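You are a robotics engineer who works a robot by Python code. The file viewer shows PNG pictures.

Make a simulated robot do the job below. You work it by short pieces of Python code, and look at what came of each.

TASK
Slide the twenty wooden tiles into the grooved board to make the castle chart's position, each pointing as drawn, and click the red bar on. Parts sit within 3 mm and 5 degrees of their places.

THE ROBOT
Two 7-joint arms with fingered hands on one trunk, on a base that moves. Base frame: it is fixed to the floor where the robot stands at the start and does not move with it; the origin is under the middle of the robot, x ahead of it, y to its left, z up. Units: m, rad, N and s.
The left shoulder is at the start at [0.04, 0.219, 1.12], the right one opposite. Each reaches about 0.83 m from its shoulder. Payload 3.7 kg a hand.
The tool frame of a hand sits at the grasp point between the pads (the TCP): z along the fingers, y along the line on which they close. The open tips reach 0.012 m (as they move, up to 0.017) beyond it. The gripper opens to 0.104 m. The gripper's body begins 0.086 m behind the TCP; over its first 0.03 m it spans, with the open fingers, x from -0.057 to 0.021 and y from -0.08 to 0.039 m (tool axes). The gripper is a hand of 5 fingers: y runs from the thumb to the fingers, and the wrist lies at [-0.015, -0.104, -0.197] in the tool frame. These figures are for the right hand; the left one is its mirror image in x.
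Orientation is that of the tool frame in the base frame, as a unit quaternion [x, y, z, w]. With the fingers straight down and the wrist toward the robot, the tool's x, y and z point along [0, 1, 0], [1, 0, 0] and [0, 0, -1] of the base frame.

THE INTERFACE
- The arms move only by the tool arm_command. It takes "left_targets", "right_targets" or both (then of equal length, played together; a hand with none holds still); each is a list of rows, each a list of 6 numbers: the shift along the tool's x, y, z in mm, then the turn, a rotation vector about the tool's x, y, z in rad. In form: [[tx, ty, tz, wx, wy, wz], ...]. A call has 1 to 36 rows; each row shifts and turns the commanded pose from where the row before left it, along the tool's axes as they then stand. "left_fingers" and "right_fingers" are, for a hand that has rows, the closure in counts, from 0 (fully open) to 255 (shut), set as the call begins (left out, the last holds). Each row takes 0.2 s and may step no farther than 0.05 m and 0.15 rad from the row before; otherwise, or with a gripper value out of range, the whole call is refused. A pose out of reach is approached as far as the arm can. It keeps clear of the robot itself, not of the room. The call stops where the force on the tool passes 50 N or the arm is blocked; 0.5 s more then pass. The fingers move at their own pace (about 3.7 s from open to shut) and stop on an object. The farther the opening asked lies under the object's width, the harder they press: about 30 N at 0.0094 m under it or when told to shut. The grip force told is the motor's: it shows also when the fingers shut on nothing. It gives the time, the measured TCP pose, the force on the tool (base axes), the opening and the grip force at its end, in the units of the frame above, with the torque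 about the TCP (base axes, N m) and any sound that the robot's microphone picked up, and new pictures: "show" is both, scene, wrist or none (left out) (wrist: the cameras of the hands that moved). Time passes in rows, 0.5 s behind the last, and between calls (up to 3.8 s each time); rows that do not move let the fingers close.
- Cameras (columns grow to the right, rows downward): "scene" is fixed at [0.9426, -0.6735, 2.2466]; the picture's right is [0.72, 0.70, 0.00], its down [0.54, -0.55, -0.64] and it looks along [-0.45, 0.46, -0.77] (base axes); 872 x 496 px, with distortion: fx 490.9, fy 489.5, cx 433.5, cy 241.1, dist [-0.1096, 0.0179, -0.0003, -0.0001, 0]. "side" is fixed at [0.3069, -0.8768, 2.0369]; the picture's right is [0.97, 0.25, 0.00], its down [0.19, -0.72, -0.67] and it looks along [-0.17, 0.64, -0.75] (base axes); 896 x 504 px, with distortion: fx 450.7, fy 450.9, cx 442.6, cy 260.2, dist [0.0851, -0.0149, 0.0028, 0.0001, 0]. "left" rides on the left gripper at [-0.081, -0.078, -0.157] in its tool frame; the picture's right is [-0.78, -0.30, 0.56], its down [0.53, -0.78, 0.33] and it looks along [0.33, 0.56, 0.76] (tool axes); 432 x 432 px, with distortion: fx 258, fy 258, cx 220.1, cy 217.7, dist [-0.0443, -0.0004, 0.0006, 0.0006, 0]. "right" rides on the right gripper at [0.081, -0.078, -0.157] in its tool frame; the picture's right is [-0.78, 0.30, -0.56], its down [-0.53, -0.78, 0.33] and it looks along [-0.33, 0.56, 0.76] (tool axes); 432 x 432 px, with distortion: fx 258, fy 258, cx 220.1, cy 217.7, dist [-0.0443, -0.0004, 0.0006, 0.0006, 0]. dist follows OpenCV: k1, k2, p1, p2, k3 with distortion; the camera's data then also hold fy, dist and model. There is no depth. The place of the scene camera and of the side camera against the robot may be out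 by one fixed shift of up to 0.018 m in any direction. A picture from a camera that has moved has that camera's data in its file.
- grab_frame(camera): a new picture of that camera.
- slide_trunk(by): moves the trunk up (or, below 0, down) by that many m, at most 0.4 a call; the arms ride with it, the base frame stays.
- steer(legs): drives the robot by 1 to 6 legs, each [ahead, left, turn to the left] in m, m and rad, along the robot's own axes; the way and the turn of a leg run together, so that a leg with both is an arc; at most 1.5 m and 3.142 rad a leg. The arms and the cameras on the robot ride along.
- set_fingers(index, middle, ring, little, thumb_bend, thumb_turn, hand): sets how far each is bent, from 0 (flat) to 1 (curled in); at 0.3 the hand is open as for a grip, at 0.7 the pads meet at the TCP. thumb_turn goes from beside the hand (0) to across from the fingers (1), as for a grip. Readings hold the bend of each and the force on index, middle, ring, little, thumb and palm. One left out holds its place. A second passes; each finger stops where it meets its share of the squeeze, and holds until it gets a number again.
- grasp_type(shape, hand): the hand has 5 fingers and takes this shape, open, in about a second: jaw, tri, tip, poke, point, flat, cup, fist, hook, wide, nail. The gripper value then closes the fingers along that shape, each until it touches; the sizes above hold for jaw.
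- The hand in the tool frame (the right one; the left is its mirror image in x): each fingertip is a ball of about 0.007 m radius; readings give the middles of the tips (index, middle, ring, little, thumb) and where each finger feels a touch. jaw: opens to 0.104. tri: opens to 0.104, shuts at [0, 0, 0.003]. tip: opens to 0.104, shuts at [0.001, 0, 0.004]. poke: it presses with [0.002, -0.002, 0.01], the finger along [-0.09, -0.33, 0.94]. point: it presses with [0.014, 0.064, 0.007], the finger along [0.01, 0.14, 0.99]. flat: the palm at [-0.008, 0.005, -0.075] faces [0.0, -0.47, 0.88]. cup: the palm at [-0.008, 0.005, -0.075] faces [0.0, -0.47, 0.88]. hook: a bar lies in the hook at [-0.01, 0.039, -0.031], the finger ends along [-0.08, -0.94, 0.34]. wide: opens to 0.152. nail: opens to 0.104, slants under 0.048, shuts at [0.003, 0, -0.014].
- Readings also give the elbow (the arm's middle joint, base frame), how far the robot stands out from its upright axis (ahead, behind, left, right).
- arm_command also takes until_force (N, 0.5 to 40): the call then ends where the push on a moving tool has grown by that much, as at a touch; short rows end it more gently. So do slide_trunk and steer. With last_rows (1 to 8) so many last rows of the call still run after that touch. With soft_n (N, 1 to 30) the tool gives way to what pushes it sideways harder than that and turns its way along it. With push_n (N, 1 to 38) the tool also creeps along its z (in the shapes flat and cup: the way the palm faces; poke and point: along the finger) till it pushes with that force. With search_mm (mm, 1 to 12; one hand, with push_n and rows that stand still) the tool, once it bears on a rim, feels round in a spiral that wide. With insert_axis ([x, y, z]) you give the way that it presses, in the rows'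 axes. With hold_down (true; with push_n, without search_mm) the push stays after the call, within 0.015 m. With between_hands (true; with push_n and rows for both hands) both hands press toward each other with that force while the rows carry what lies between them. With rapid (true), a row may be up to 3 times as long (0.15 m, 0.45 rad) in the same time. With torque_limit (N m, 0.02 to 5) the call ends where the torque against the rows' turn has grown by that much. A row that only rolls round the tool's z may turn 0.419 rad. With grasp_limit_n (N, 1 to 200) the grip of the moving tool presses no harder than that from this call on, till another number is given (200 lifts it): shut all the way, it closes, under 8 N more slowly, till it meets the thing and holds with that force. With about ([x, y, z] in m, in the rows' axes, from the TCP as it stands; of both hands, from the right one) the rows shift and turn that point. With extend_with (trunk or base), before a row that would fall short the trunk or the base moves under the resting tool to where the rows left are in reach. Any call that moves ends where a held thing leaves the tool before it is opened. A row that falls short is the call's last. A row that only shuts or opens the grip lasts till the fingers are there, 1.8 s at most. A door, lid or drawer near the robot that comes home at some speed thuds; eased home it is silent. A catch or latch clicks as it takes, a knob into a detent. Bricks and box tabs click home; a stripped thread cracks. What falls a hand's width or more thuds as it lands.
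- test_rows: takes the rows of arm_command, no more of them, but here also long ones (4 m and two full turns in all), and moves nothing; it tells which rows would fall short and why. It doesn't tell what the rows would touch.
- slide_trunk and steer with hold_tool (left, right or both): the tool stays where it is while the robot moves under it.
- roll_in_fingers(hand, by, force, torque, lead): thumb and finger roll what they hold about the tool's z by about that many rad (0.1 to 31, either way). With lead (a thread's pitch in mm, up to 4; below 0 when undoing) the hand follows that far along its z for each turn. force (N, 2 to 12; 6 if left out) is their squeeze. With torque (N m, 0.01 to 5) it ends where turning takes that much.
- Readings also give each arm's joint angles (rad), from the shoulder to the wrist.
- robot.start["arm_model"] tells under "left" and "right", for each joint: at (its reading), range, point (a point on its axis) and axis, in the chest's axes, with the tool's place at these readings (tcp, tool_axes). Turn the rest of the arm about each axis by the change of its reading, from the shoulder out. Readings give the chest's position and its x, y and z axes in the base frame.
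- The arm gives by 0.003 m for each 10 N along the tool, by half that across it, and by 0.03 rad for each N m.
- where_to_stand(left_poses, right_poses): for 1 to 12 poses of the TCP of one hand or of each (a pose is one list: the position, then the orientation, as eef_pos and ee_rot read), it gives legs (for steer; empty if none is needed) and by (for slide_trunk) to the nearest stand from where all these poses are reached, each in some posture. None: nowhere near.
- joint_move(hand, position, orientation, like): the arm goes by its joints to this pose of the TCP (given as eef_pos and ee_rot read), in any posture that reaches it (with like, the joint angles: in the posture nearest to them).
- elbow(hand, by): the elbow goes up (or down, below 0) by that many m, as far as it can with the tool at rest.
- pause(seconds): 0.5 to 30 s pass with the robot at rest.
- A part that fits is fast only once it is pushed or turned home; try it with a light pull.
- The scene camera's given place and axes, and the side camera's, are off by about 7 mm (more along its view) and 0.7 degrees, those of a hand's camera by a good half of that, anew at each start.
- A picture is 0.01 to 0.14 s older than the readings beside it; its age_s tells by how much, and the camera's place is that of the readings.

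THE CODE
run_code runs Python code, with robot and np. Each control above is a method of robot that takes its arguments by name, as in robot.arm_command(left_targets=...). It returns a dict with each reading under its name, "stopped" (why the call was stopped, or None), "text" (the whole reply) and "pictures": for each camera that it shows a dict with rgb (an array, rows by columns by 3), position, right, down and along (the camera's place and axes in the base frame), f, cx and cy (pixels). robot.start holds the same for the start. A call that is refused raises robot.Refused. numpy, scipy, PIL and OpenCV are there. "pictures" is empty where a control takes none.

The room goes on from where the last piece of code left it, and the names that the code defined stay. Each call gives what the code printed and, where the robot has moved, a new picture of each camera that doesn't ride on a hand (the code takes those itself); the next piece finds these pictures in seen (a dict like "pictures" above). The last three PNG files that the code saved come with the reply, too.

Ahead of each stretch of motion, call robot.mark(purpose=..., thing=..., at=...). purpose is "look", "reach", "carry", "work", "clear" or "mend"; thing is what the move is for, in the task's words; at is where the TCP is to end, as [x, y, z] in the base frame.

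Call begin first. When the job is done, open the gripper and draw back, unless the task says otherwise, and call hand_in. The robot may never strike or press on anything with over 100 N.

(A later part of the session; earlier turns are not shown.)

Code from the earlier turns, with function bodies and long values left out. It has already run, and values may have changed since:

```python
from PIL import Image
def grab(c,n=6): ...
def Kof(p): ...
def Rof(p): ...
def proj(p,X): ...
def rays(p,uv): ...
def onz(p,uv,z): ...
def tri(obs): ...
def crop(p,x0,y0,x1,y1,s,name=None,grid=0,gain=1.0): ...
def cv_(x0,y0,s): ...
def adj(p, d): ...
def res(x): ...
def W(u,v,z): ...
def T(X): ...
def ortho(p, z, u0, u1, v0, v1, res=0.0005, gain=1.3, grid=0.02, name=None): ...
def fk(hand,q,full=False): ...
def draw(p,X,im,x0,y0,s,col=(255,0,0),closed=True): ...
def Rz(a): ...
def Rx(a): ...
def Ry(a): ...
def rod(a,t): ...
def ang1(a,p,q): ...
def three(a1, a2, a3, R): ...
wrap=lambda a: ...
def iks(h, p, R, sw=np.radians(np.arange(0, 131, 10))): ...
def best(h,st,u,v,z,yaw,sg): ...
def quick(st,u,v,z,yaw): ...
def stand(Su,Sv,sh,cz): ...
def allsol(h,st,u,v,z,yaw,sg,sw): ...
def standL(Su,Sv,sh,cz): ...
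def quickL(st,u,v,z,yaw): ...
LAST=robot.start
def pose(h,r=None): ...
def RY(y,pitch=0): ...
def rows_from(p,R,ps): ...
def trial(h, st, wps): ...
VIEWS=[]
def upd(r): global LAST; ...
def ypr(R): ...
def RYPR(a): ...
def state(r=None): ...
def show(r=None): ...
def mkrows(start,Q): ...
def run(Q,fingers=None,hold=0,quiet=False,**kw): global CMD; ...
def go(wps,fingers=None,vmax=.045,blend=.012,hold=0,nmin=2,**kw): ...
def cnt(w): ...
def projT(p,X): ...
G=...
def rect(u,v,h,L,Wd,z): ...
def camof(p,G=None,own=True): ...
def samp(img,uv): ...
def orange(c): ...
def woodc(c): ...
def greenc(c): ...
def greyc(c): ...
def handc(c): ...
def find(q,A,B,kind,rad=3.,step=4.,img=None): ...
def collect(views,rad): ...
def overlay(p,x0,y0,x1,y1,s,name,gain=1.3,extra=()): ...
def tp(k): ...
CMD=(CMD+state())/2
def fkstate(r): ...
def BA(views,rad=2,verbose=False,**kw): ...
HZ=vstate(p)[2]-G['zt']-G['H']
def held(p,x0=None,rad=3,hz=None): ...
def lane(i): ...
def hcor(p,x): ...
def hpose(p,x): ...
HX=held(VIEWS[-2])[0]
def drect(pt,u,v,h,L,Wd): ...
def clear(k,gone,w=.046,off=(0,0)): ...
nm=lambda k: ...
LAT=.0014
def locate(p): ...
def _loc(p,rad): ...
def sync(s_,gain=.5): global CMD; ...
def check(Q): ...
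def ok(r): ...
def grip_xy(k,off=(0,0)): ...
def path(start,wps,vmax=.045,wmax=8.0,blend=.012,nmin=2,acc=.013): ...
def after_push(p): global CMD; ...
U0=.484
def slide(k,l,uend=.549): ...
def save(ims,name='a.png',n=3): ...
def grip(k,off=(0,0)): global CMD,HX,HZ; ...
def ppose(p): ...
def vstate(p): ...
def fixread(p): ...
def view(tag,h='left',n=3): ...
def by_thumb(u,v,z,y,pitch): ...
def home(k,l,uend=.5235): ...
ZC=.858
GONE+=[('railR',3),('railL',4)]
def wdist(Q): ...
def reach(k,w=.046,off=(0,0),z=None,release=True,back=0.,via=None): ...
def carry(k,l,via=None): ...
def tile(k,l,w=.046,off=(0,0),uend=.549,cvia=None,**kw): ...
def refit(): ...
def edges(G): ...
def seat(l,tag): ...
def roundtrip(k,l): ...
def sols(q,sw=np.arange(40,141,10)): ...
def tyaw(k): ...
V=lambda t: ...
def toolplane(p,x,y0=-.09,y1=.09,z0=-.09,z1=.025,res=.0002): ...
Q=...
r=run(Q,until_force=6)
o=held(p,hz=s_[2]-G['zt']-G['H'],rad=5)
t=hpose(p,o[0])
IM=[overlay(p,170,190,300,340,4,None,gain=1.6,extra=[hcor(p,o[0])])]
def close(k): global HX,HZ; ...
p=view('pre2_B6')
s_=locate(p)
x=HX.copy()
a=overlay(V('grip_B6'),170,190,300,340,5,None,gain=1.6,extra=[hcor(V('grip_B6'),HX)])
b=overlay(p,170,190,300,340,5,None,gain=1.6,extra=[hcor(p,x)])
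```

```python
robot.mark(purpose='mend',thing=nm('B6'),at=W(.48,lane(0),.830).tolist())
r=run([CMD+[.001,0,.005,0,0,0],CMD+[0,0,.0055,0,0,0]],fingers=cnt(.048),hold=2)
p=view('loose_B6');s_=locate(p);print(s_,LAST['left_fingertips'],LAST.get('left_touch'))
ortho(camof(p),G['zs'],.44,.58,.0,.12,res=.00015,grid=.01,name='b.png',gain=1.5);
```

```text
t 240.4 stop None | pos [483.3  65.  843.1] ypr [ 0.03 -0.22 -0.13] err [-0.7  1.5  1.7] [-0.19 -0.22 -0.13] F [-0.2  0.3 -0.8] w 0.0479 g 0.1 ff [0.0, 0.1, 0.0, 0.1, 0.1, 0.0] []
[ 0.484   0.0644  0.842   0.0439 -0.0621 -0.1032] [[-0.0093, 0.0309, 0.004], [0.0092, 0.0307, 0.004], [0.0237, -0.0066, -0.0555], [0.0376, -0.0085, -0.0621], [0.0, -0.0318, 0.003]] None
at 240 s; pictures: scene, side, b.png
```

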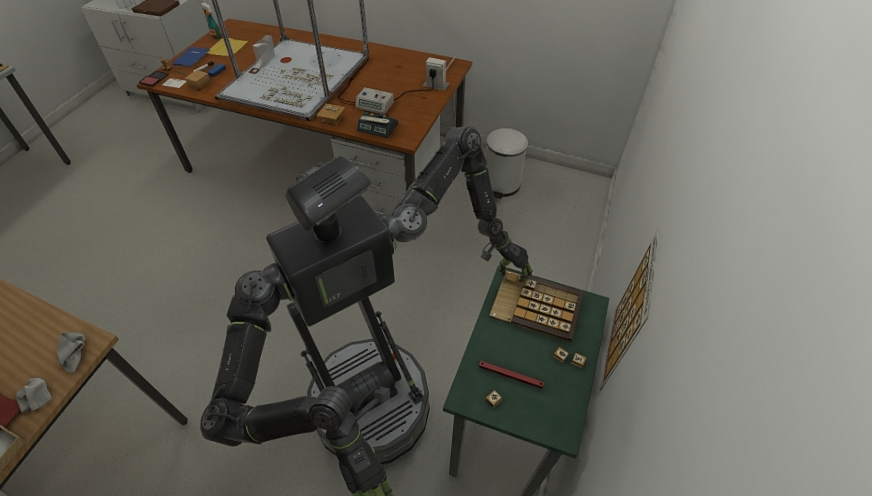

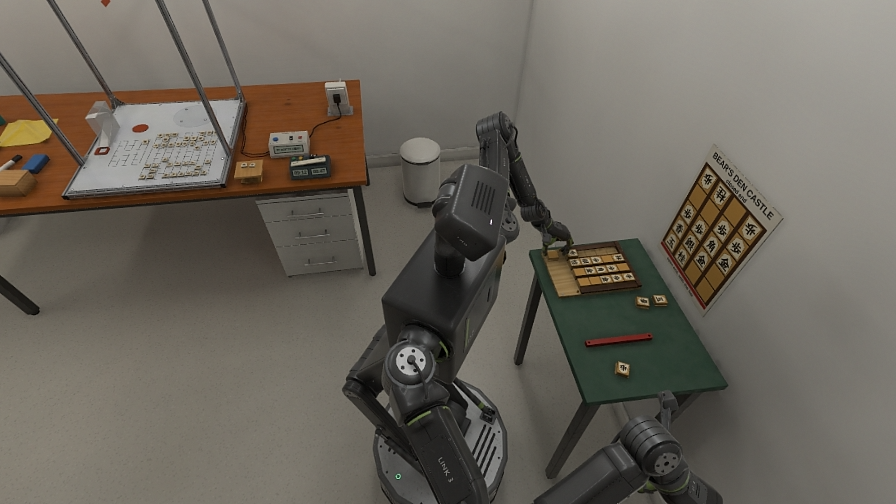

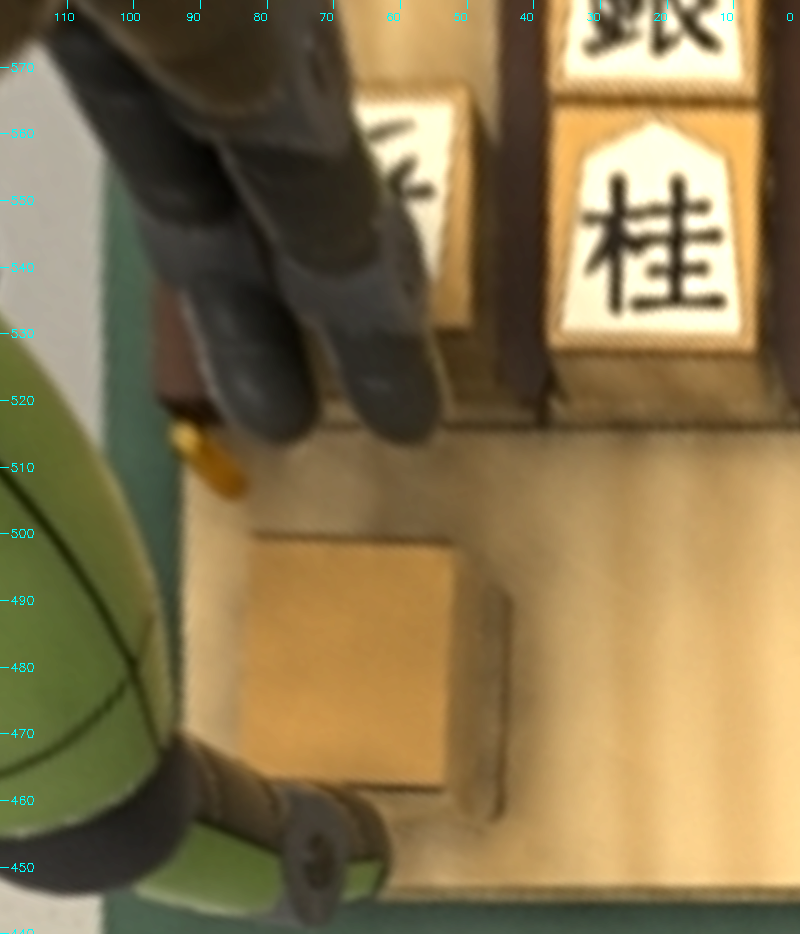

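```python
sync(s_,.7)
ok(go([[.4814,.0666,.8292,-2.6]],nmin=3))
ok(run([],fingers=255,hold=1,grasp_limit_n=8))
p=view('regrip_B6');s_=locate(p);print(s_,LAST['left_fingertips'],LAST.get('left_touch'))
ortho(camof(p),G['zs'],.44,.58,.0,.12,res=.00015,grid=.01,name='b.png',gain=1.5);
```

```text
t 241.5 stop None | pos [482.5  67.8 827.6] ypr [-2.45  0.03 -0.16] err [ 1.1  1.2 -1.6] [ 0.15  0.03 -0.16] F [0.4 0.9 0.8] w 0.0479 g 0.0 ff [0.1, 0.0, 0.1, 0.0, 0.0, 0.0] []
t 242.8 stop None | pos [482.5  68.1 827.7] ypr [-2.45  0.09 -0.07] err [ 1.1  1.5 -1.5] [ 0.15  0.09 -0.07] F [-0.1  0.8  0.3] w 0.0306 g 7.9 ff [4.4, 3.3, 0.0, 0.1, 7.5, 0.0] []
[ 0.4813  0.0678  0.8283 -2.4866  0.1113 -0.1264] [[-0.0088, 0.0231, 0.0049], [0.0092, 0.0235, 0.0032], [0.0239, -0.0069, -0.0603], [0.0359, -0.008, -0.0657], [-0.0006, -0.026, 0.0034]] [[-0.0088, 0.018, 0.0047], [0.0091, 0.0175, 0.0034], None, None, [0.0002, -0.0202, 0.0024]]
at 243 s; pictures: scene, side, b.png
```

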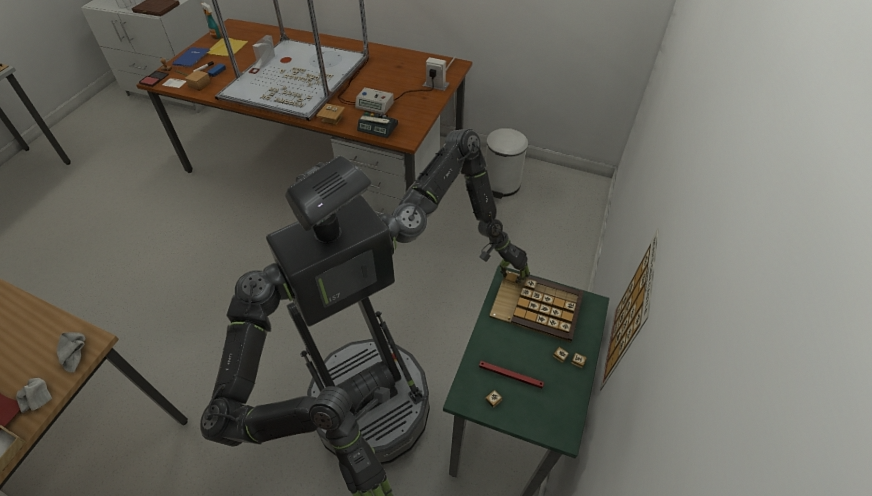

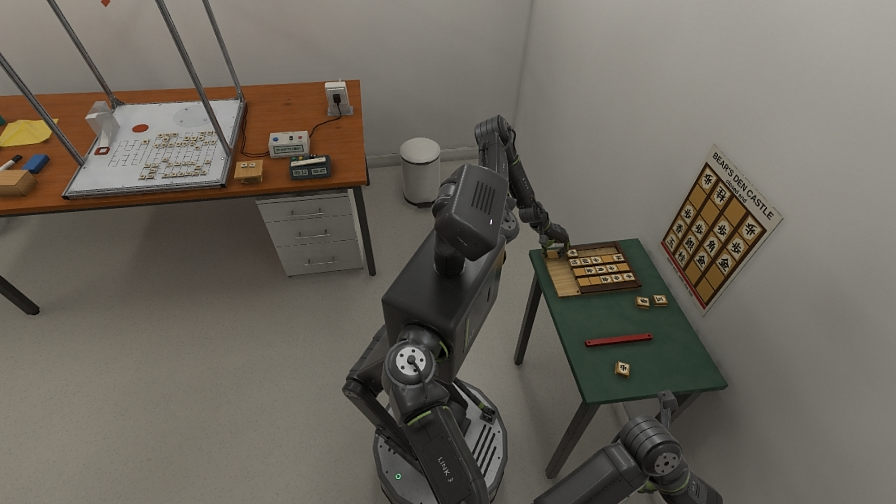

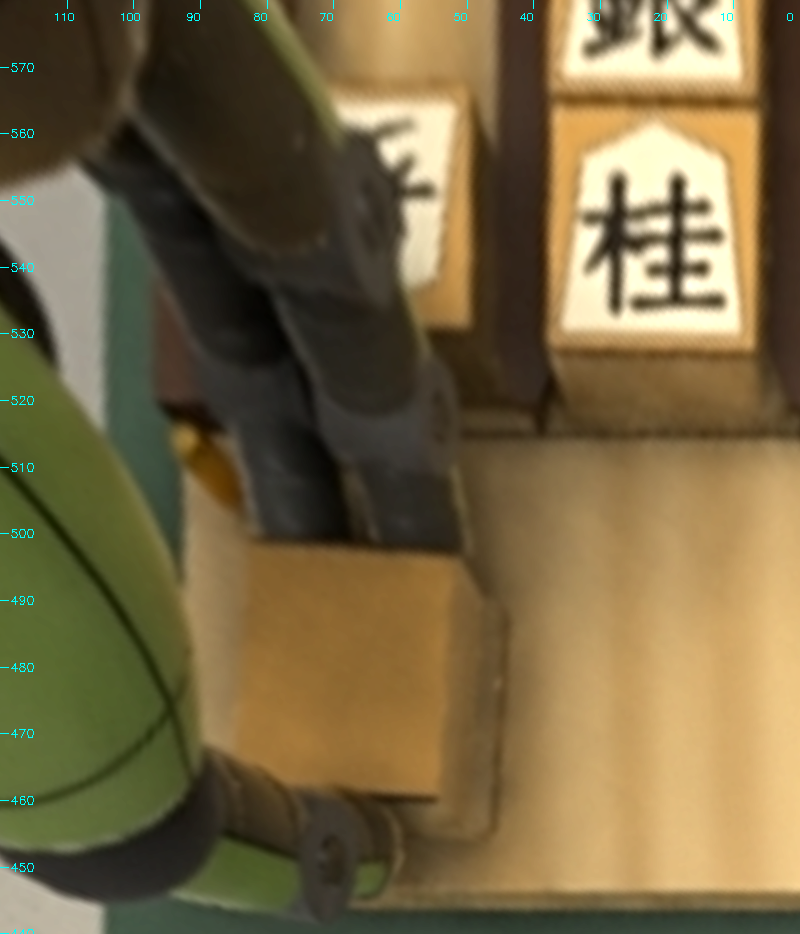

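```python
HX=np.array([.0006,-.0017,-.0005,np.radians(-1.4),0,0]);t=hpose(p,HX);dv=lane(0)-t[1];dy=np.degrees(G['bth'])-t[3];print(t,dv,dy)
robot.mark(purpose='work',thing=nm('B6'),at=W(.549,lane(0),.829).tolist())
r=go([CMD+[.008,dv,.0008,dy,0,0],CMD+[.549-t[0],dv,.0008,dy,0,0]],vmax=.008,blend=.002,push_n=1.5,until_force=8)
p=view('in_B6');locate(p);after_push(p);print(hpose(p,HX));IM=[overlay(p,170,190,300,340,4,None,gain=1.6,extra=[hcor(p,HX)])];save(IM);ok(r)
ZG=.8172
roundtrip('P6',0);tile('P6',0,w=.048);save(IM,n=2)
```

```text
[ 0.4796  0.0685  0.8288 -3.8866] -0.0033649565374378326 3.7711346313961096
t 245.9 stop None | pos [551.6  64.5 828.5] ypr [ 0.86 -0.06 -0.1 ] err [ 0.8  1.3 -1.5] [-0.31 -0.06 -0.1 ] F [-1.3  1.2  2.4] w 0.0305 g 7.6 ff [4.6, 3.2, 0.0, 0.0, 8.4, 0.1] []
[ 0.5494  0.0646  0.8284 -0.4548]
== P6 0
 wrist min 0.36
t 253.2 stop None | pos [ 550.2 -375.6  817.9] ypr [-118.36    0.11   -0.12] err [ 1.9 -0.7  0.7] [ 0.15  0.11 -0.12] F [-0.9  0.3 -0.4] w 0.0483 g 0.0 ff [0.0, 0.0, 0.0, 0.1, 0.0, 0.1] []
 off ahead,left [-0.   0.6] z 0.8177 57 0.1 q [0.682, 0.827, -0.82, 1.415, 1.614, -1.213, -1.192]
t 254.7 stop None | pos [ 549.7 -375.5  818.3] ypr [-118.36    0.11   -0.12] err [ 1.4 -0.6  1.1] [ 0.15  0.11 -0.12] F [-0.  -0.3  0.4] w 0.0316 g 7.4 ff [3.3, 5.5, 0.1, 0.0, 8.9, 0.1] []
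 held [ 0.3 -1.9  0.7] 1.45 (array([16,  4,  7, 17]), 0.1) [[-0.0084, 0.0176, 0.004], [0.0079, 0.0174, 0.0041], None, None, [-0.0001, -0.0196, 0.003]]
 wrist min 0.328
t 259.8 stop None | pos [486.2  66.2 834.2] ypr [-1.69  0.06  0.09] err [2.2 1.4 0.5] [-0.12  0.06  0.09] F [ 0.1 -0.7  0.1] w 0.0303 g 8.0 ff [2.5, 5.7, 0.1, 0.0, 8.2, 0.0] []
 tile off lane 1.3 mm, over floor 3.8 mm, yaw -0.37 404 0.15 q [1.389, 2.243, -2.21, 2.053, 0.389, -0.374, 1.229]
t 263.0 stop None | pos [551.4  65.5 830. ] ypr [-1.21  0.16  0.03] err [ 2.4  2.  -0.3] [0.1  0.16 0.03] F [0.4 0.1 1.7] w 0.0307 g 8.3 ff [2.8, 7.0, 0.1, 0.0, 9.0, 0.0] []
 tile [0.5494 0.0649 0.8288 0.1405] 0.06510063518951563
at 263 s; pictures: scene, side, b.png, a.png
```

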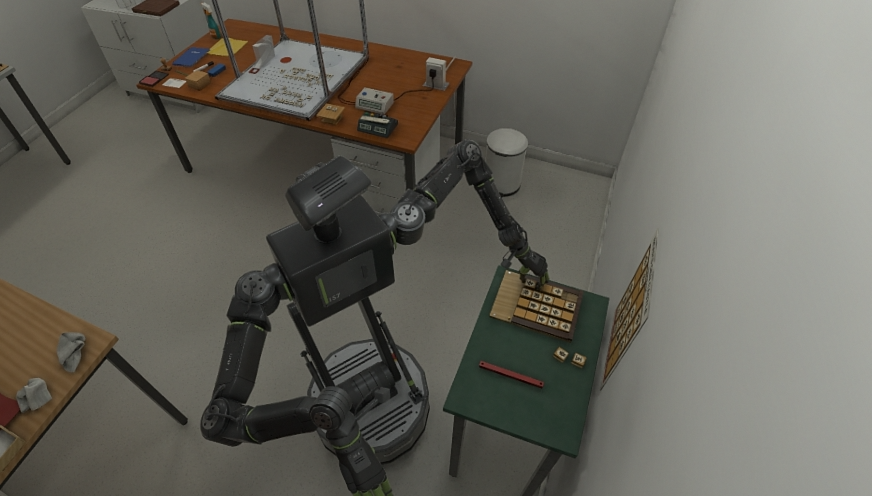

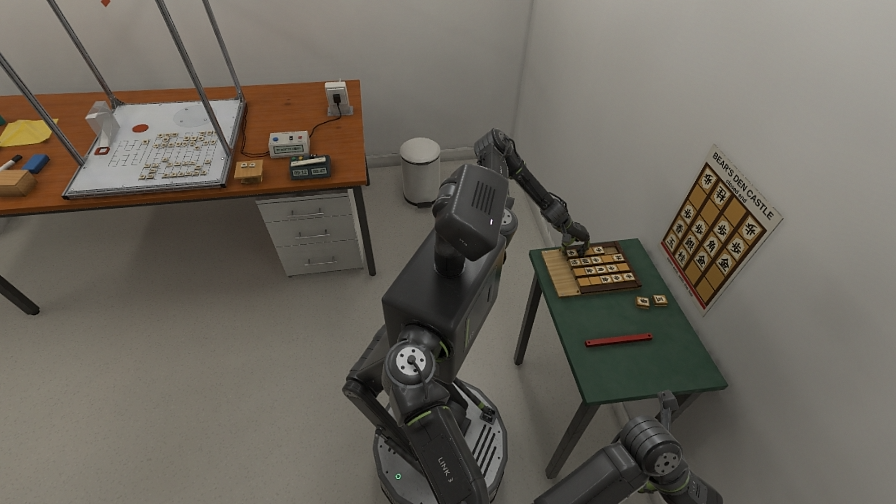

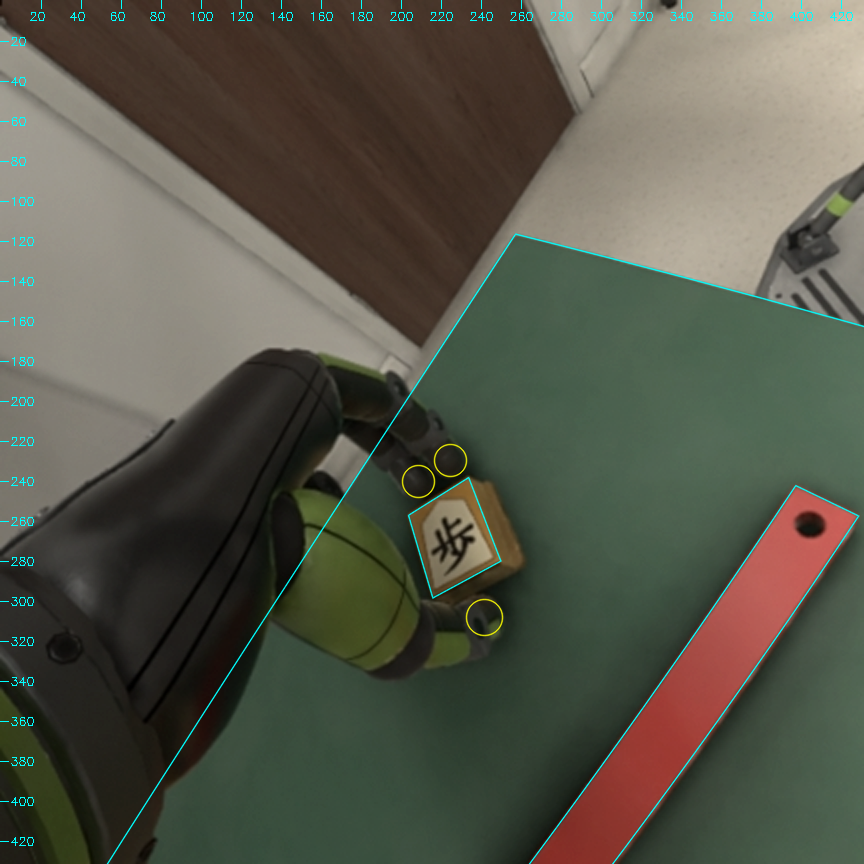

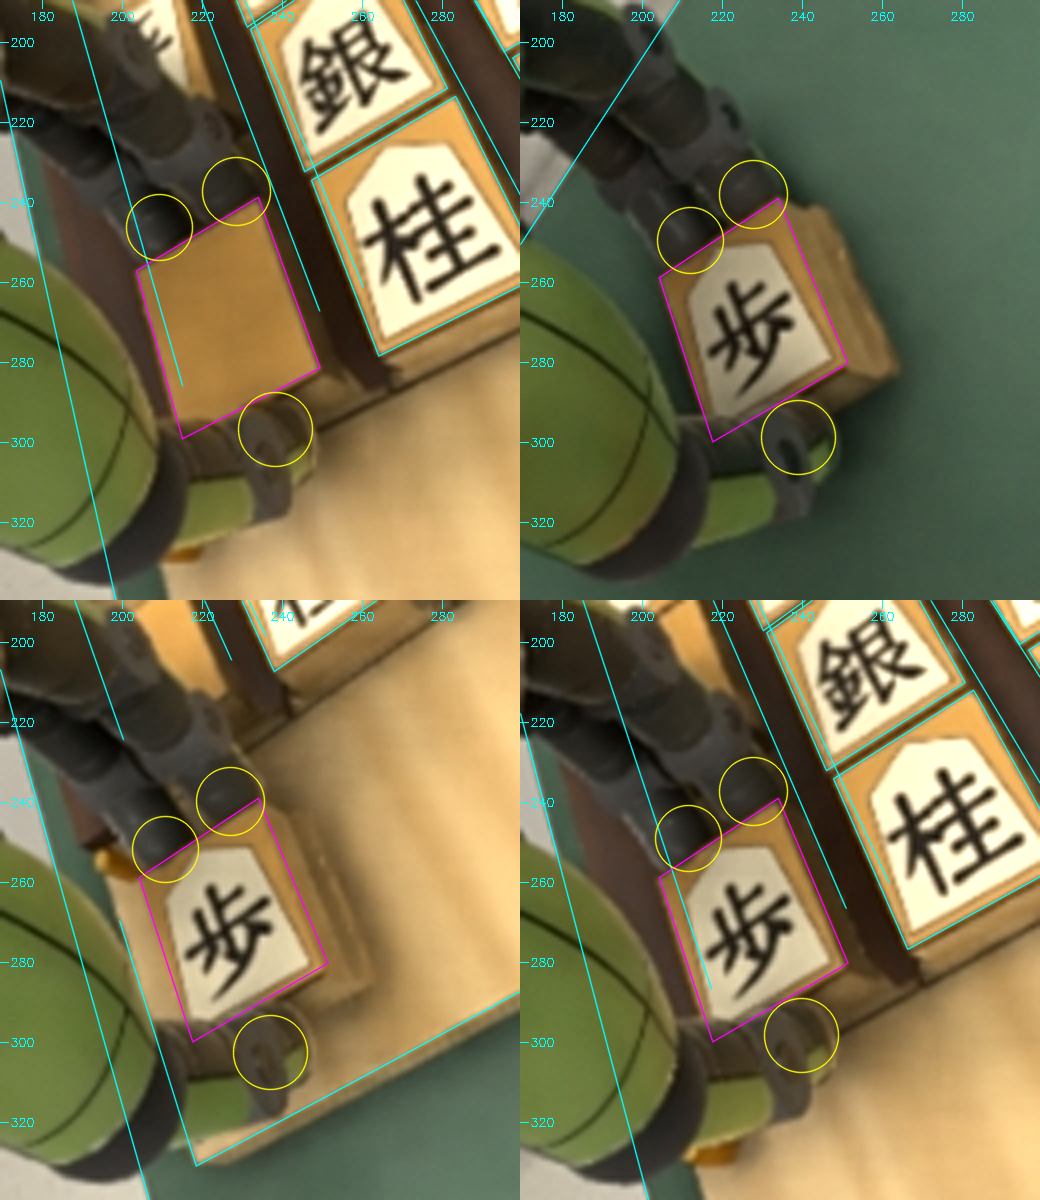

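```python
refit();IM=[]
roundtrip('L',0);off=(-.0015,0);c=grip_xy('L',off);y=tyaw('L')
p=reach('L',.044,off=off,z=.835);s_=vstate(p);d=np.r_[c,.835]-s_[:3];print(d)
if np.linalg.norm(d)>.004: raise RuntimeError('off')
e=Rz(np.radians(y))[:,0]
Q=[CMD+np.r_[d*f+e*du+[0,0,dz],0,0,0] for du,dz,f in [(0,-.002,.7),(0,-.007,1),(-.0005,-.012,1),(-.002,-.0155,1),(-.004,-.018,1)]]
r=run(Q,until_force=6);ok(r)
GONE+=['L','K'];p=view('at2_L');s_=locate(p);GONE.remove('L');print(s_)
overlay(p,120,130,340,380,4,'b.png',gain=1.5)
if max(r['left_finger forces'])<2 and s_[2]<.8188:
    IM.append(close('L'));save(IM);IM.append(carry('L',0));IM.append(slide('L',0));save(IM)
```

```text
{'left3': -1.5, 'left4': -2.3, 'left5': -6.8, 'bv': 0.6, 'zb': 812.8} apron edge 0.451
 wrist min 0.38
t 266.7 stop None | pos [ 711.  -160.2  836.2] ypr [-19.41   0.16   0.01] err [ 2.5 -0.7  1.2] [-0.13  0.16  0.01] F [-0.4  0.3  0.3] w 0.0433 g 0.0 ff [0.0, 0.1, 0.1, 0.1, 0.0, 0.0] []
 off ahead,left [ 2.7 -0.2] z 0.8368 177 0.08 q [1.278, 1.37, -1.812, 1.545, 0.937, -0.527, 0.909]
[-0.0025  0.0011 -0.0018]
t 268.2 stop None | pos [ 702.9 -155.6  816.3] ypr [-19.41   0.     0.  ] err [0.7 1.4 1.1] [-0.13  0.    0.  ] F [-0.2 -0.9  0. ] w 0.0433 g 0.0 ff [0.0, 0.8, 0.1, 0.0, 0.1, 0.0] []
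[  0.7036  -0.1562   0.8165 -19.3535   0.002    0.0416]
t 269.5 stop None | pos [ 702.9 -156.   816.1] ypr [-19.41   0.16   0.01] err [0.7 1.  0.9] [-0.13  0.16  0.01] F [ 0.5 -1.  -0.4] w 0.0344 g 8.5 ff [3.6, 3.7, 0.0, 0.0, 7.1, 0.0] []
 held [ 0.6  0.4 -1. ] -0.76 (array([16,  4, 21, 17]), 0.12) [[-0.0084, 0.0202, 0.0042], [0.0094, 0.0203, 0.0035], None, None, [0.0, -0.0177, 0.0028]]
 wrist min 0.336
t 273.0 stop None | pos [483.   65.5 830. ] ypr [ 0.6  -0.25  0.03] err [-1.   1.  -1.9] [-0.07 -0.25  0.03] F [ 0.2  0.3 -0.3] w 0.0344 g 8.0 ff [3.7, 3.6, 0.0, 0.0, 7.3, 0.0] []
 tile off lane 0.6 mm, over floor 1.8 mm, yaw -0.11 394 0.14 q [1.381, 2.234, -2.232, 2.068, 0.265, -0.403, 1.389]
t 276.1 stop None | pos [549.3  64.4 829.3] ypr [ 0.6  -0.25  0.03] err [-0.5  0.5 -1.3] [-0.09 -0.25  0.03] F [ 0.5 -0.8  1. ] w 0.034 g 8.1 ff [3.5, 5.5, 0.0, 0.1, 7.5, 0.0] []
 tile [ 0.5502  0.065   0.8294 -0.1257] 0.06511271908341754
at 276 s; pictures: scene, side, b.png, a.png
```

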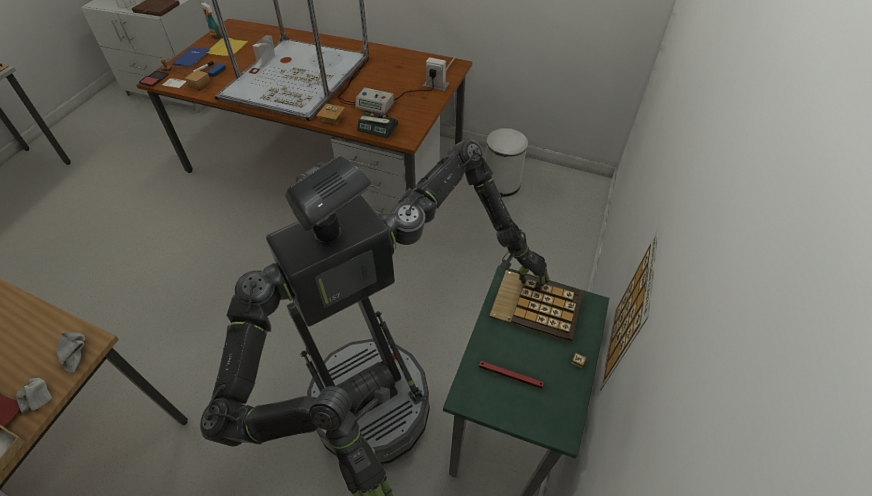

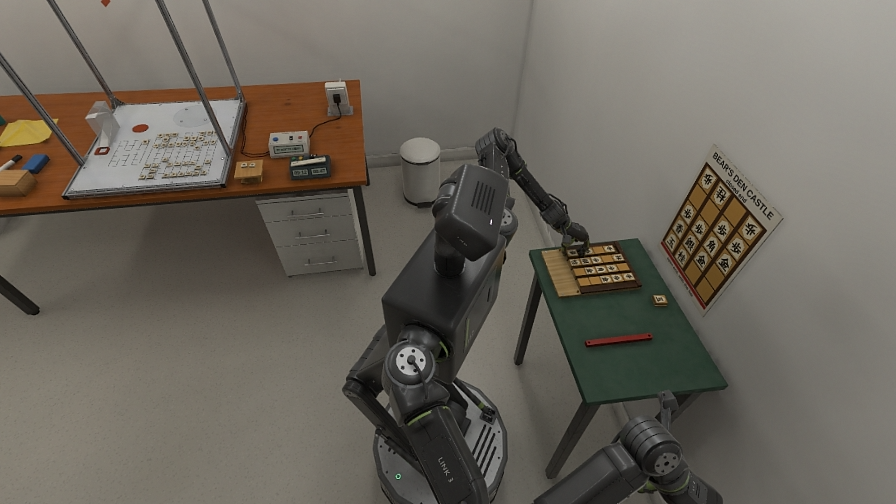

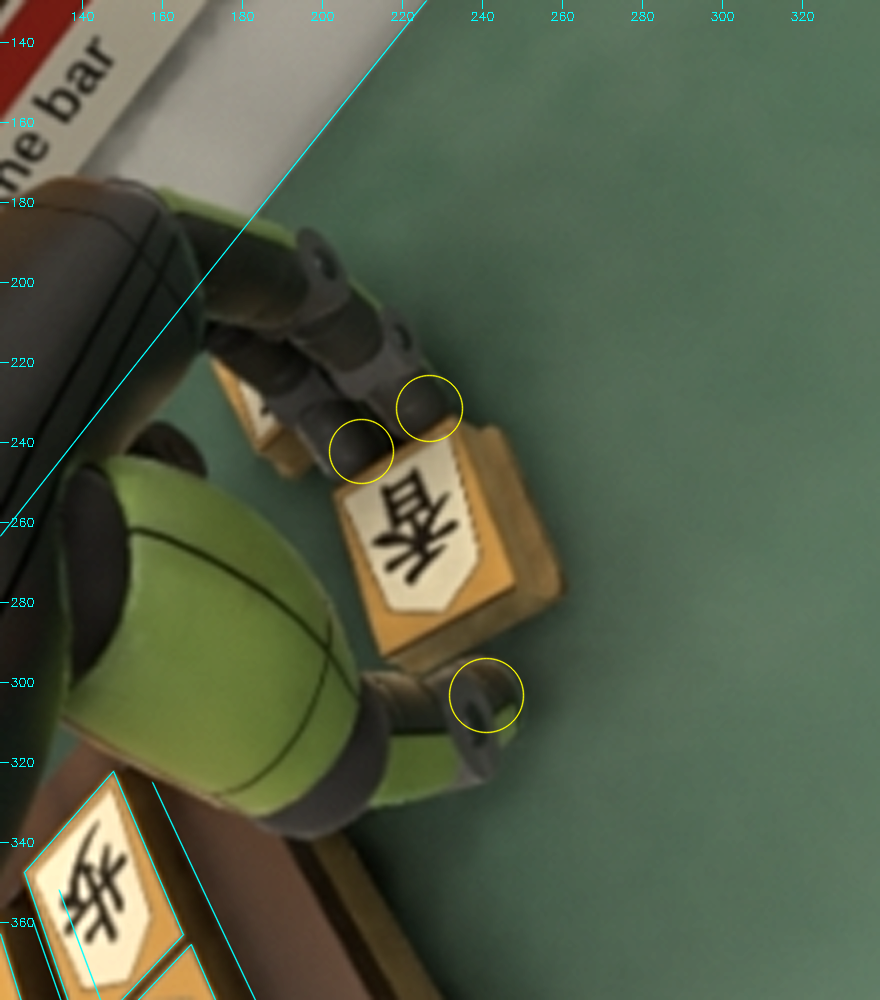

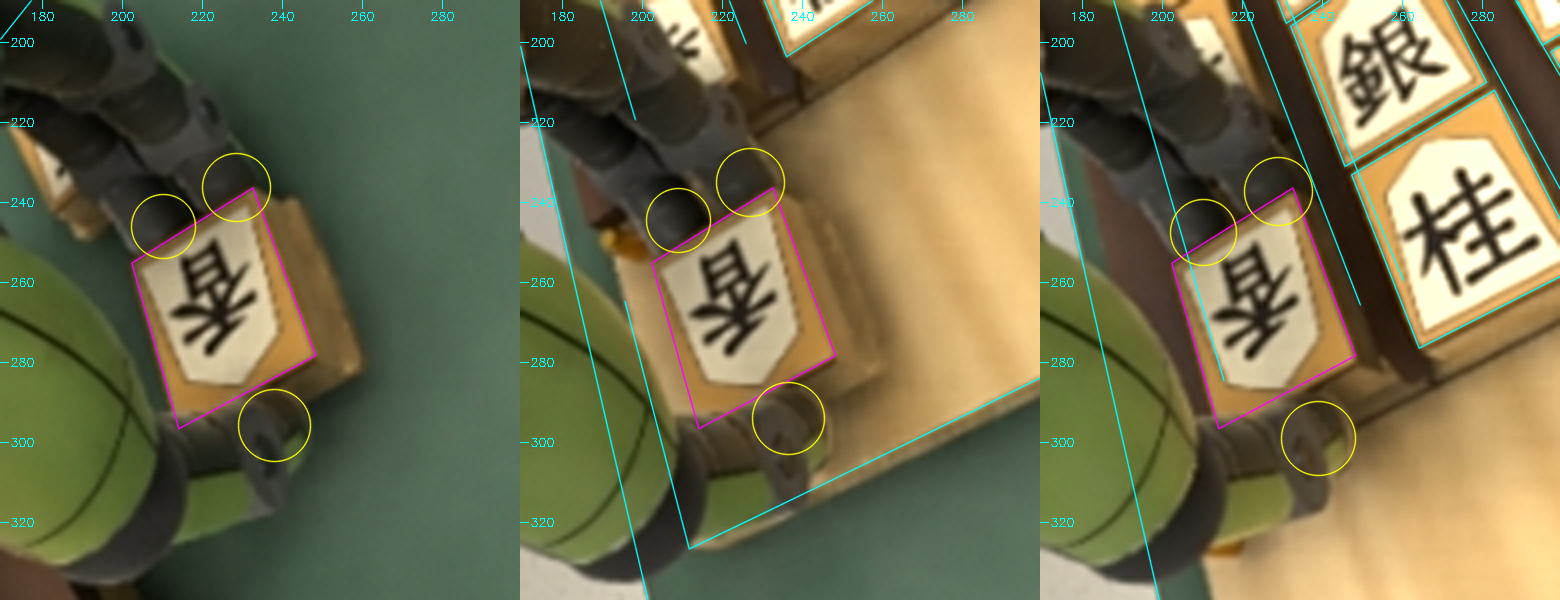

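```python
for u in (U0,.55):
    for x in sols(np.r_[u,lane(0),.83,-180,0,0]):
        if x[3]>0: print(u,round(np.degrees(x[0])),np.round(x[1],2),round(x[3],2))
out=CMD.copy();out[0]=U0
W_=[out,np.r_[U0,lane(0),.85,0,0,0]]+[np.r_[U0,lane(0),.85,-a,0,0] for a in range(15,181,15)]+[np.r_[U0,lane(0),.83,-180,0,0],np.r_[.55,lane(0),.83,-180,0,0],np.r_[.55,lane(0),ZC,-180,0,0]]
a=W_[-1];b=np.r_[grip_xy('K'),ZC,tyaw('K'),0,0];W_+=[a+(b-a)*f for f in np.linspace(.1,1,10)]+[np.r_[grip_xy('K'),ZG,tyaw('K'),0,0]]
print(wdist(W_));check(W_);print('ok')
a=ortho(camof(V('at_A')),G['zt']+G['H'],.67,.81,-.21,-.11,res=.0002,grid=.02)
Image.fromarray(a).save('a.png');crop(V('home_B5'),0,0,320,180,4,'b.png',gain=1.5);
```

```text
0.484 90 [-0.64  1.19  0.41  1.45  1.51 -1.9  -2.79] 0.11
0.484 90 [-0.64  1.19  0.41  1.45 -1.63  1.9   0.35] 0.11
0.484 100 [-0.78  1.3   0.41  1.45  1.64 -1.78 -2.79] 0.21
0.484 100 [-0.78  1.3   0.41  1.45 -1.5   1.78  0.35] 0.23
0.484 110 [-1.    1.4   0.49  1.45  1.76 -1.66 -2.8 ] 0.16
0.484 110 [-1.    1.4   0.49  1.45 -1.38  1.66  0.34] 0.16
0.484 120 [ 1.58  1.66 -2.23  1.45  1.89 -1.54 -2.83] 0.17
0.484 120 [ 1.58  1.66 -2.23  1.45 -1.25  1.54  0.31] 0.34
0.484 130 [ 0.14  1.65 -0.92  1.45  2.02 -1.43 -2.88] 0.12
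0.484 130 [ 0.14  1.65 -0.92  1.45 -1.12  1.43  0.26] 0.58
0.484 140 [-0.43  1.74 -0.49  1.45  2.16 -1.33 -2.94] 0.06
0.484 140 [-0.43  1.74 -0.49  1.45 -0.99  1.33  0.2 ] 0.68
0.55 80 [-0.03  1.18 -0.    1.11  1.36 -2.   -2.94] 0.0
0.55 80 [-0.03  1.18 -0.    1.11 -1.78  2.    0.21] 0.0
0.55 90 [-0.01  1.27 -0.17  1.11  1.51 -1.91 -2.92] 0.08
0.55 90 [-0.01  1.27 -0.17  1.11 -1.63  1.91  0.22] 0.1
0.55 100 [ 0.09  1.35 -0.42  1.11  1.66 -1.81 -2.92] 0.08
0.55 100 [ 0.09  1.35 -0.42  1.11 -1.49  1.81  0.22] 0.19
0.55 110 [ 0.39  1.43 -0.87  1.11  1.8  -1.72 -2.94] 0.06
0.55 110 [ 0.39  1.43 -0.87  1.11 -1.34  1.72  0.2 ] 0.29
0.55 120 [ 1.05  1.45 -1.67  1.11  1.94 -1.63 -2.97] 0.03
0.55 120 [ 1.05  1.45 -1.67  1.11 -1.2   1.63  0.17] 0.38
0.55 130 [ 1.63  1.41 -2.4   1.11 -1.05  1.54  0.13] 0.16
[0.3486 0.339  0.3611 0.3856 0.4104 0.434  0.455  0.4725 0.4857 0.4941 0.4973 0.4953 0.4881 0.4759 0.4833 0.5393 0.5303 0.5528 0.5664 0.571  0.567  0.556
 0.5401 0.5228 0.5082 0.501  0.5054 0.5196]
Traceback (most recent call last):
  File "code49", line 7, in <module>
    print(wdist(W_));check(W_);print('ok')
                     ~~~~~^^^^
  File "code25", line 25, in check
    if not t.startswith('every row'): raise RuntimeError(t)
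                                      ^^^^^^^^^^^^^^^^^^^^^
RuntimeError: left hand would fall short: row 27, 28 (row 27: joint 5, 7 at its end (1 is at the shoulder); short by 0.008 m and 0.07 rad; another posture of the arm reaches the last pose; with extend_with the robot looks for a place from which the rows are in reach)
left fingertips at the last pose, as now bent (base frame): [[0.795, 0.151, 0.813], [0.79, 0.168, 0.814], [0.758, 0.176, 0.883], [0.755, 0.188, 0.888], [0.745, 0.147, 0.814]]
at 276 s; pictures: scene, side
```

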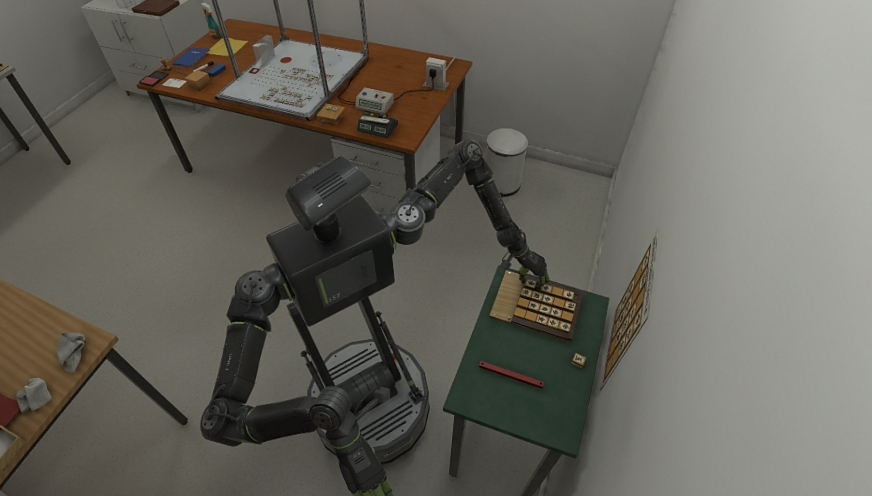

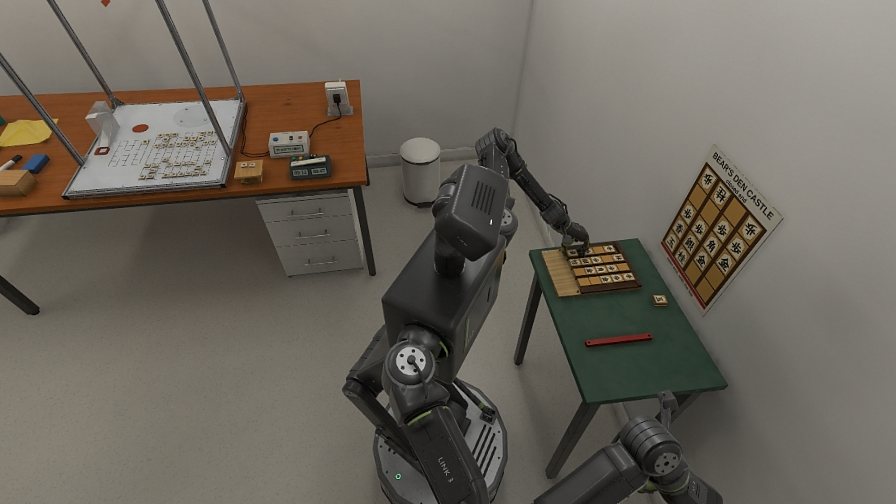

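```python
W_=[out,np.r_[U0,lane(0),.855,0,0,0]]+[np.r_[U0,lane(0),.855,-a,0,0] for a in range(15,181,15)]+[np.r_[U0,lane(0),.83,-180,0,0],np.r_[.55,lane(0),.83,-180,0,0],np.r_[.55,lane(0),ZC,-180,0,0]]
W_+=[np.r_[.55,lane(0),ZC,-a,0,0] for a in range(165,10,-15)]+[np.r_[.65,-.05,ZC,-10,0,0],np.r_[grip_xy('K'),ZC,tyaw('K'),0,0],np.r_[grip_xy('K'),ZG,tyaw('K'),0,0]]
print(robot.test_rows(left_targets=mkrows(CMD,W_))['text'][:300])
robot.mark(purpose='mend',thing=nm('L'),at=W(U0,lane(0),.833).tolist())
out=CMD+[-.056,0,.0008,0,0,0]
r=go([out],vmax=.008,until_force=8);ok(r)
p=view('out_L');s_=locate(p);sync(s_);print(hpose(p,HX))
y=-180+np.degrees(G['bth']-HX[3]);v=lane(0)+HX[0];z=G['zb']+G['H']+HX[2]+.004
up=CMD.copy();up[0]-=.004;up[2]=.854
Q=path(CMD,[up,[U0,v,.854,y],[U0,v,z,y]],blend=.007);print(len(Q));check(Q)
ok(run(Q))
p=view('pre2_L');s_=locate(p);t=hpose(p,HX);print(s_,t,lane(0),p['n'],p['mad'],LAST['left_joint angles'])
overlay(p,0,0,432,432,3,'a.png',gain=1.4,extra=[hcor(p,HX)])
ortho(camof(V('at_A')),G['zt']+G['H'],.67,.81,-.21,-.11,res=.0002,grid=.02,name='b.png');
```

```text
every row is in reach
left fingertips at the last pose, as now bent (base frame): [[0.795, 0.151, 0.813], [0.79, 0.168, 0.814], [0.758, 0.176, 0.883], [0.755, 0.188, 0.888], [0.745, 0.147, 0.814]]
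t 278.9 stop None | pos [494.1  65.1 829.8] ypr [ 0.6  -0.25  0.03] err [0.3 1.  1. ] [-0.06 -0.08  0.02] F [0.1 0.3 0.4] w 0.0336 g 8.1 ff [4.0, 3.1, 0.0, 0.0, 7.0, 0.1] []
[ 0.4941  0.0647  0.8307 -0.0868]
30
t 285.2 stop None | pos [483.2  65.4 831.4] ypr [-179.14   -0.25    0.03] err [-0.8 -0.3 -1.5] [ 0.19 -0.25  0.03] F [ 0.  -0.2 -0.9] w 0.0344 g 7.6 ff [3.9, 3.2, 0.0, 0.1, 7.1, 0.0] []
[   0.4817    0.0659    0.8318 -179.0862   -0.3079   -0.0188] [   0.4814    0.0653    0.8328 -179.8459] 0.06511271908341754 149 0.13524267759236744 [0.682, 1.649, -1.412, 1.457, -1.164, 1.473, 0.286]
at 285 s; pictures: scene, side, a.png, b.png
```

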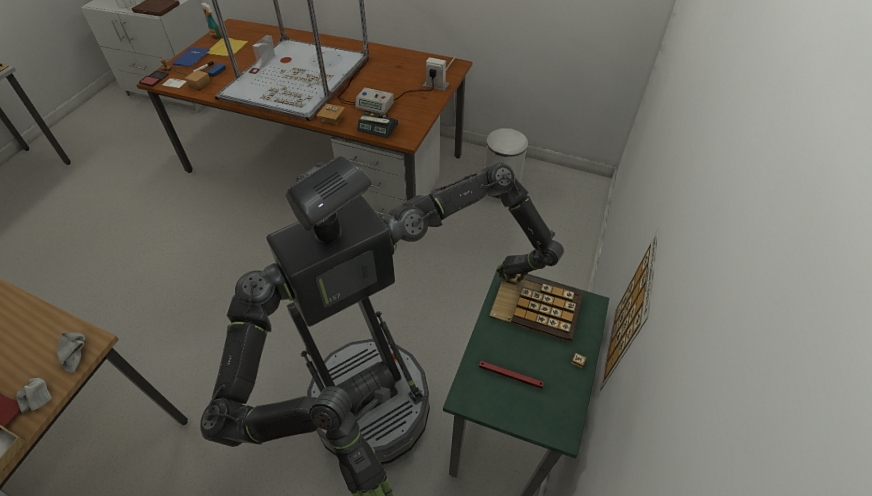

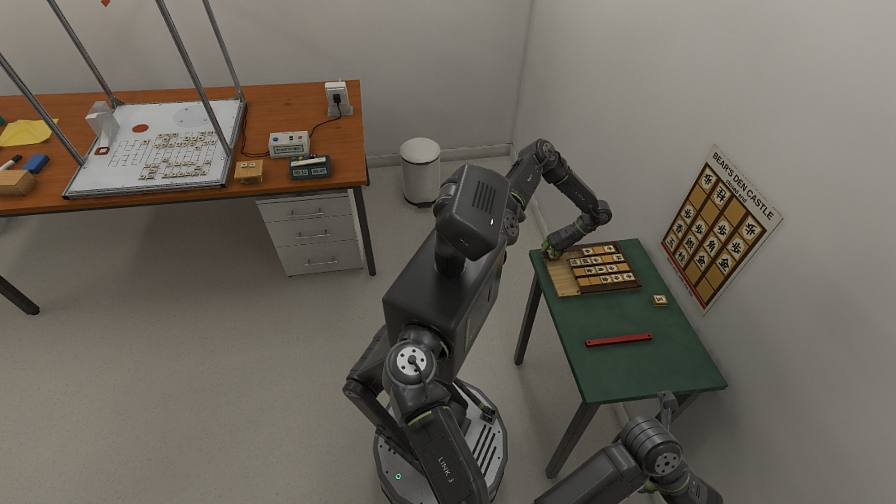

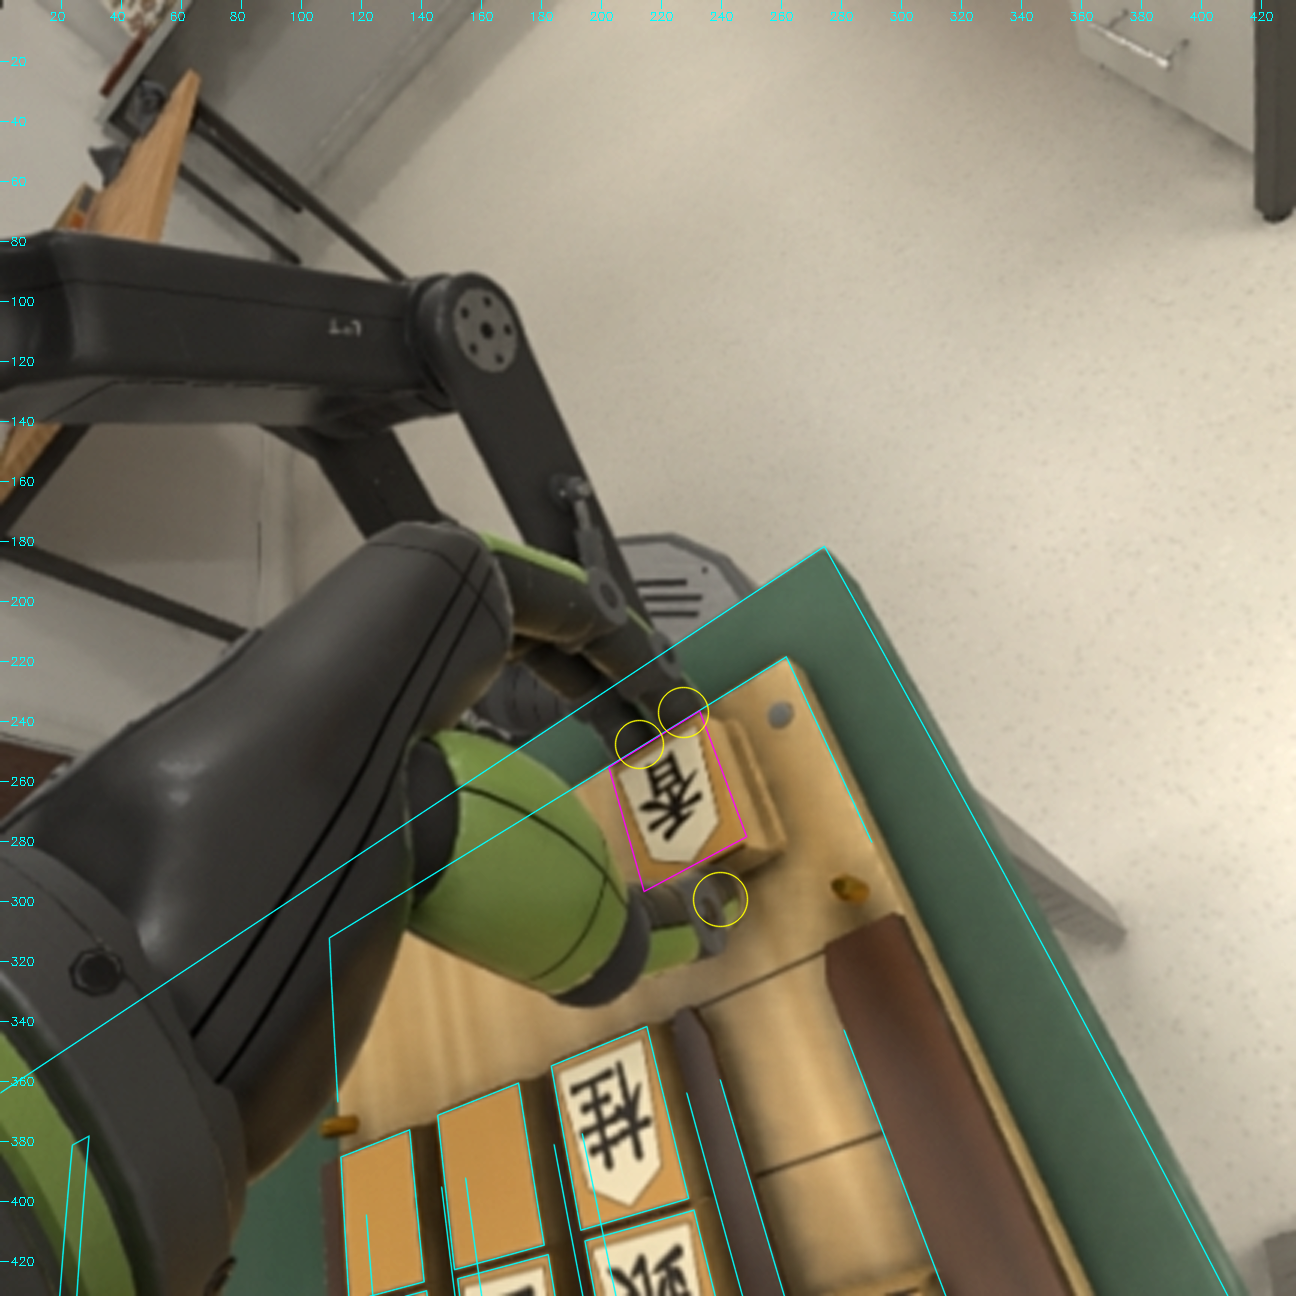

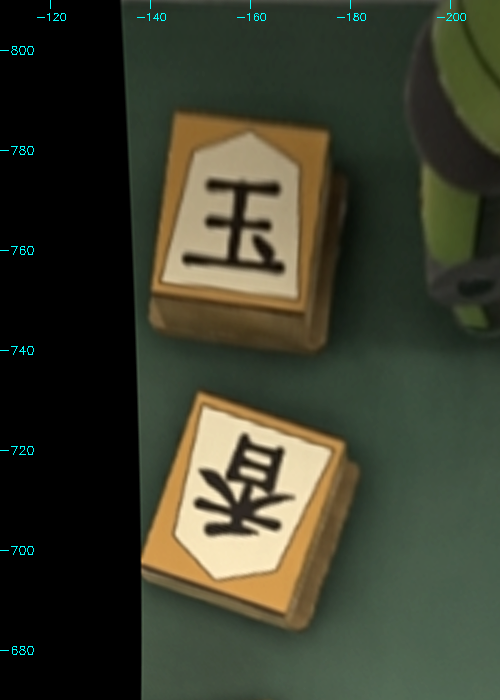

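```python
dv=lane(0)-t[1];dz=min(0,G['zb']+G['H']+.0005-t[2]);dy=(np.degrees(G['bth'])-t[3]+90)%180-90
robot.mark(purpose='work',thing=nm('L'),at=W(.548,lane(0),.829).tolist())
r=go([CMD+[.006,dv,dz,dy,0,0],CMD+[.548-t[0],dv,dz,dy,0,0]],vmax=.008,blend=.002,push_n=1.7,until_force=8)
p=view('rev_L');s_=locate(p);after_push(p);print(hpose(p,HX));IM=[overlay(p,170,190,300,340,4,None,gain=1.6,extra=[hcor(p,HX)])];save(IM);ok(r)
GONE.remove('K')
for v_ in VIEWS[-5:]: v_['gone'].discard('K')
IM.append(overlay(V('out_L'),290,50,420,200,4,None,gain=1.4));save(IM)
c=grip_xy('K');y=tyaw('K');up=CMD.copy();up[2]=ZC+.002;up[4:]=0
for via in ([[.56,lane(0)-.01,ZC+.004,-75],[.60,.02,ZC+.002,-35]],[[.55,lane(0),ZC+.004,-45],[.59,.03,ZC+.002,-18]],[[.55,lane(0),ZC+.004,-15]]):
    Q=list(path(CMD,[up]+via+[[*c,ZC-.006,y],[*c,.835,y]],blend=.009,wmax=8.5,vmax=.049));Q=[CMD.copy()]+Q
    Qt=Q if len(Q)<=35 else Q[len(Q)-35:]
    tx=robot.test_rows(left_targets=mkrows(CMD,Qt+[np.r_[c,ZG,y,0,0]]))['text'];print(len(Q),tx[:200])
    if tx.startswith('every'):break
```

```text
t 288.3 stop None | pos [550.4  64.7 827.8] ypr [-179.56   -0.32   -0.07] err [-0.2 -0.7 -2.7] [ 0.01 -0.32 -0.07] F [-0.1  0.1  0.7] w 0.0347 g 7.7 ff [3.7, 3.6, 0.0, 0.0, 7.0, 0.0] []
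[  0.5475   0.0649   0.8281 179.6755]
32 left hand would fall short: row 31, 32, 33 (row 31: joint 1 at its end (1 is at the shoulder); short by 0.01 m and 0.017 rad; another posture of the arm reaches the last pose; with extend_with the rob
36 every row is in reach
left fingertips at the last pose, as now bent (base frame): [[0.796, 0.15, 0.814], [0.791, 0.167, 0.814], [0.759, 0.175, 0.883], [0.756, 0.186, 0.888], [0.746, 0.146, 0.814]]
at 288 s; pictures: scene, side, a.png
```

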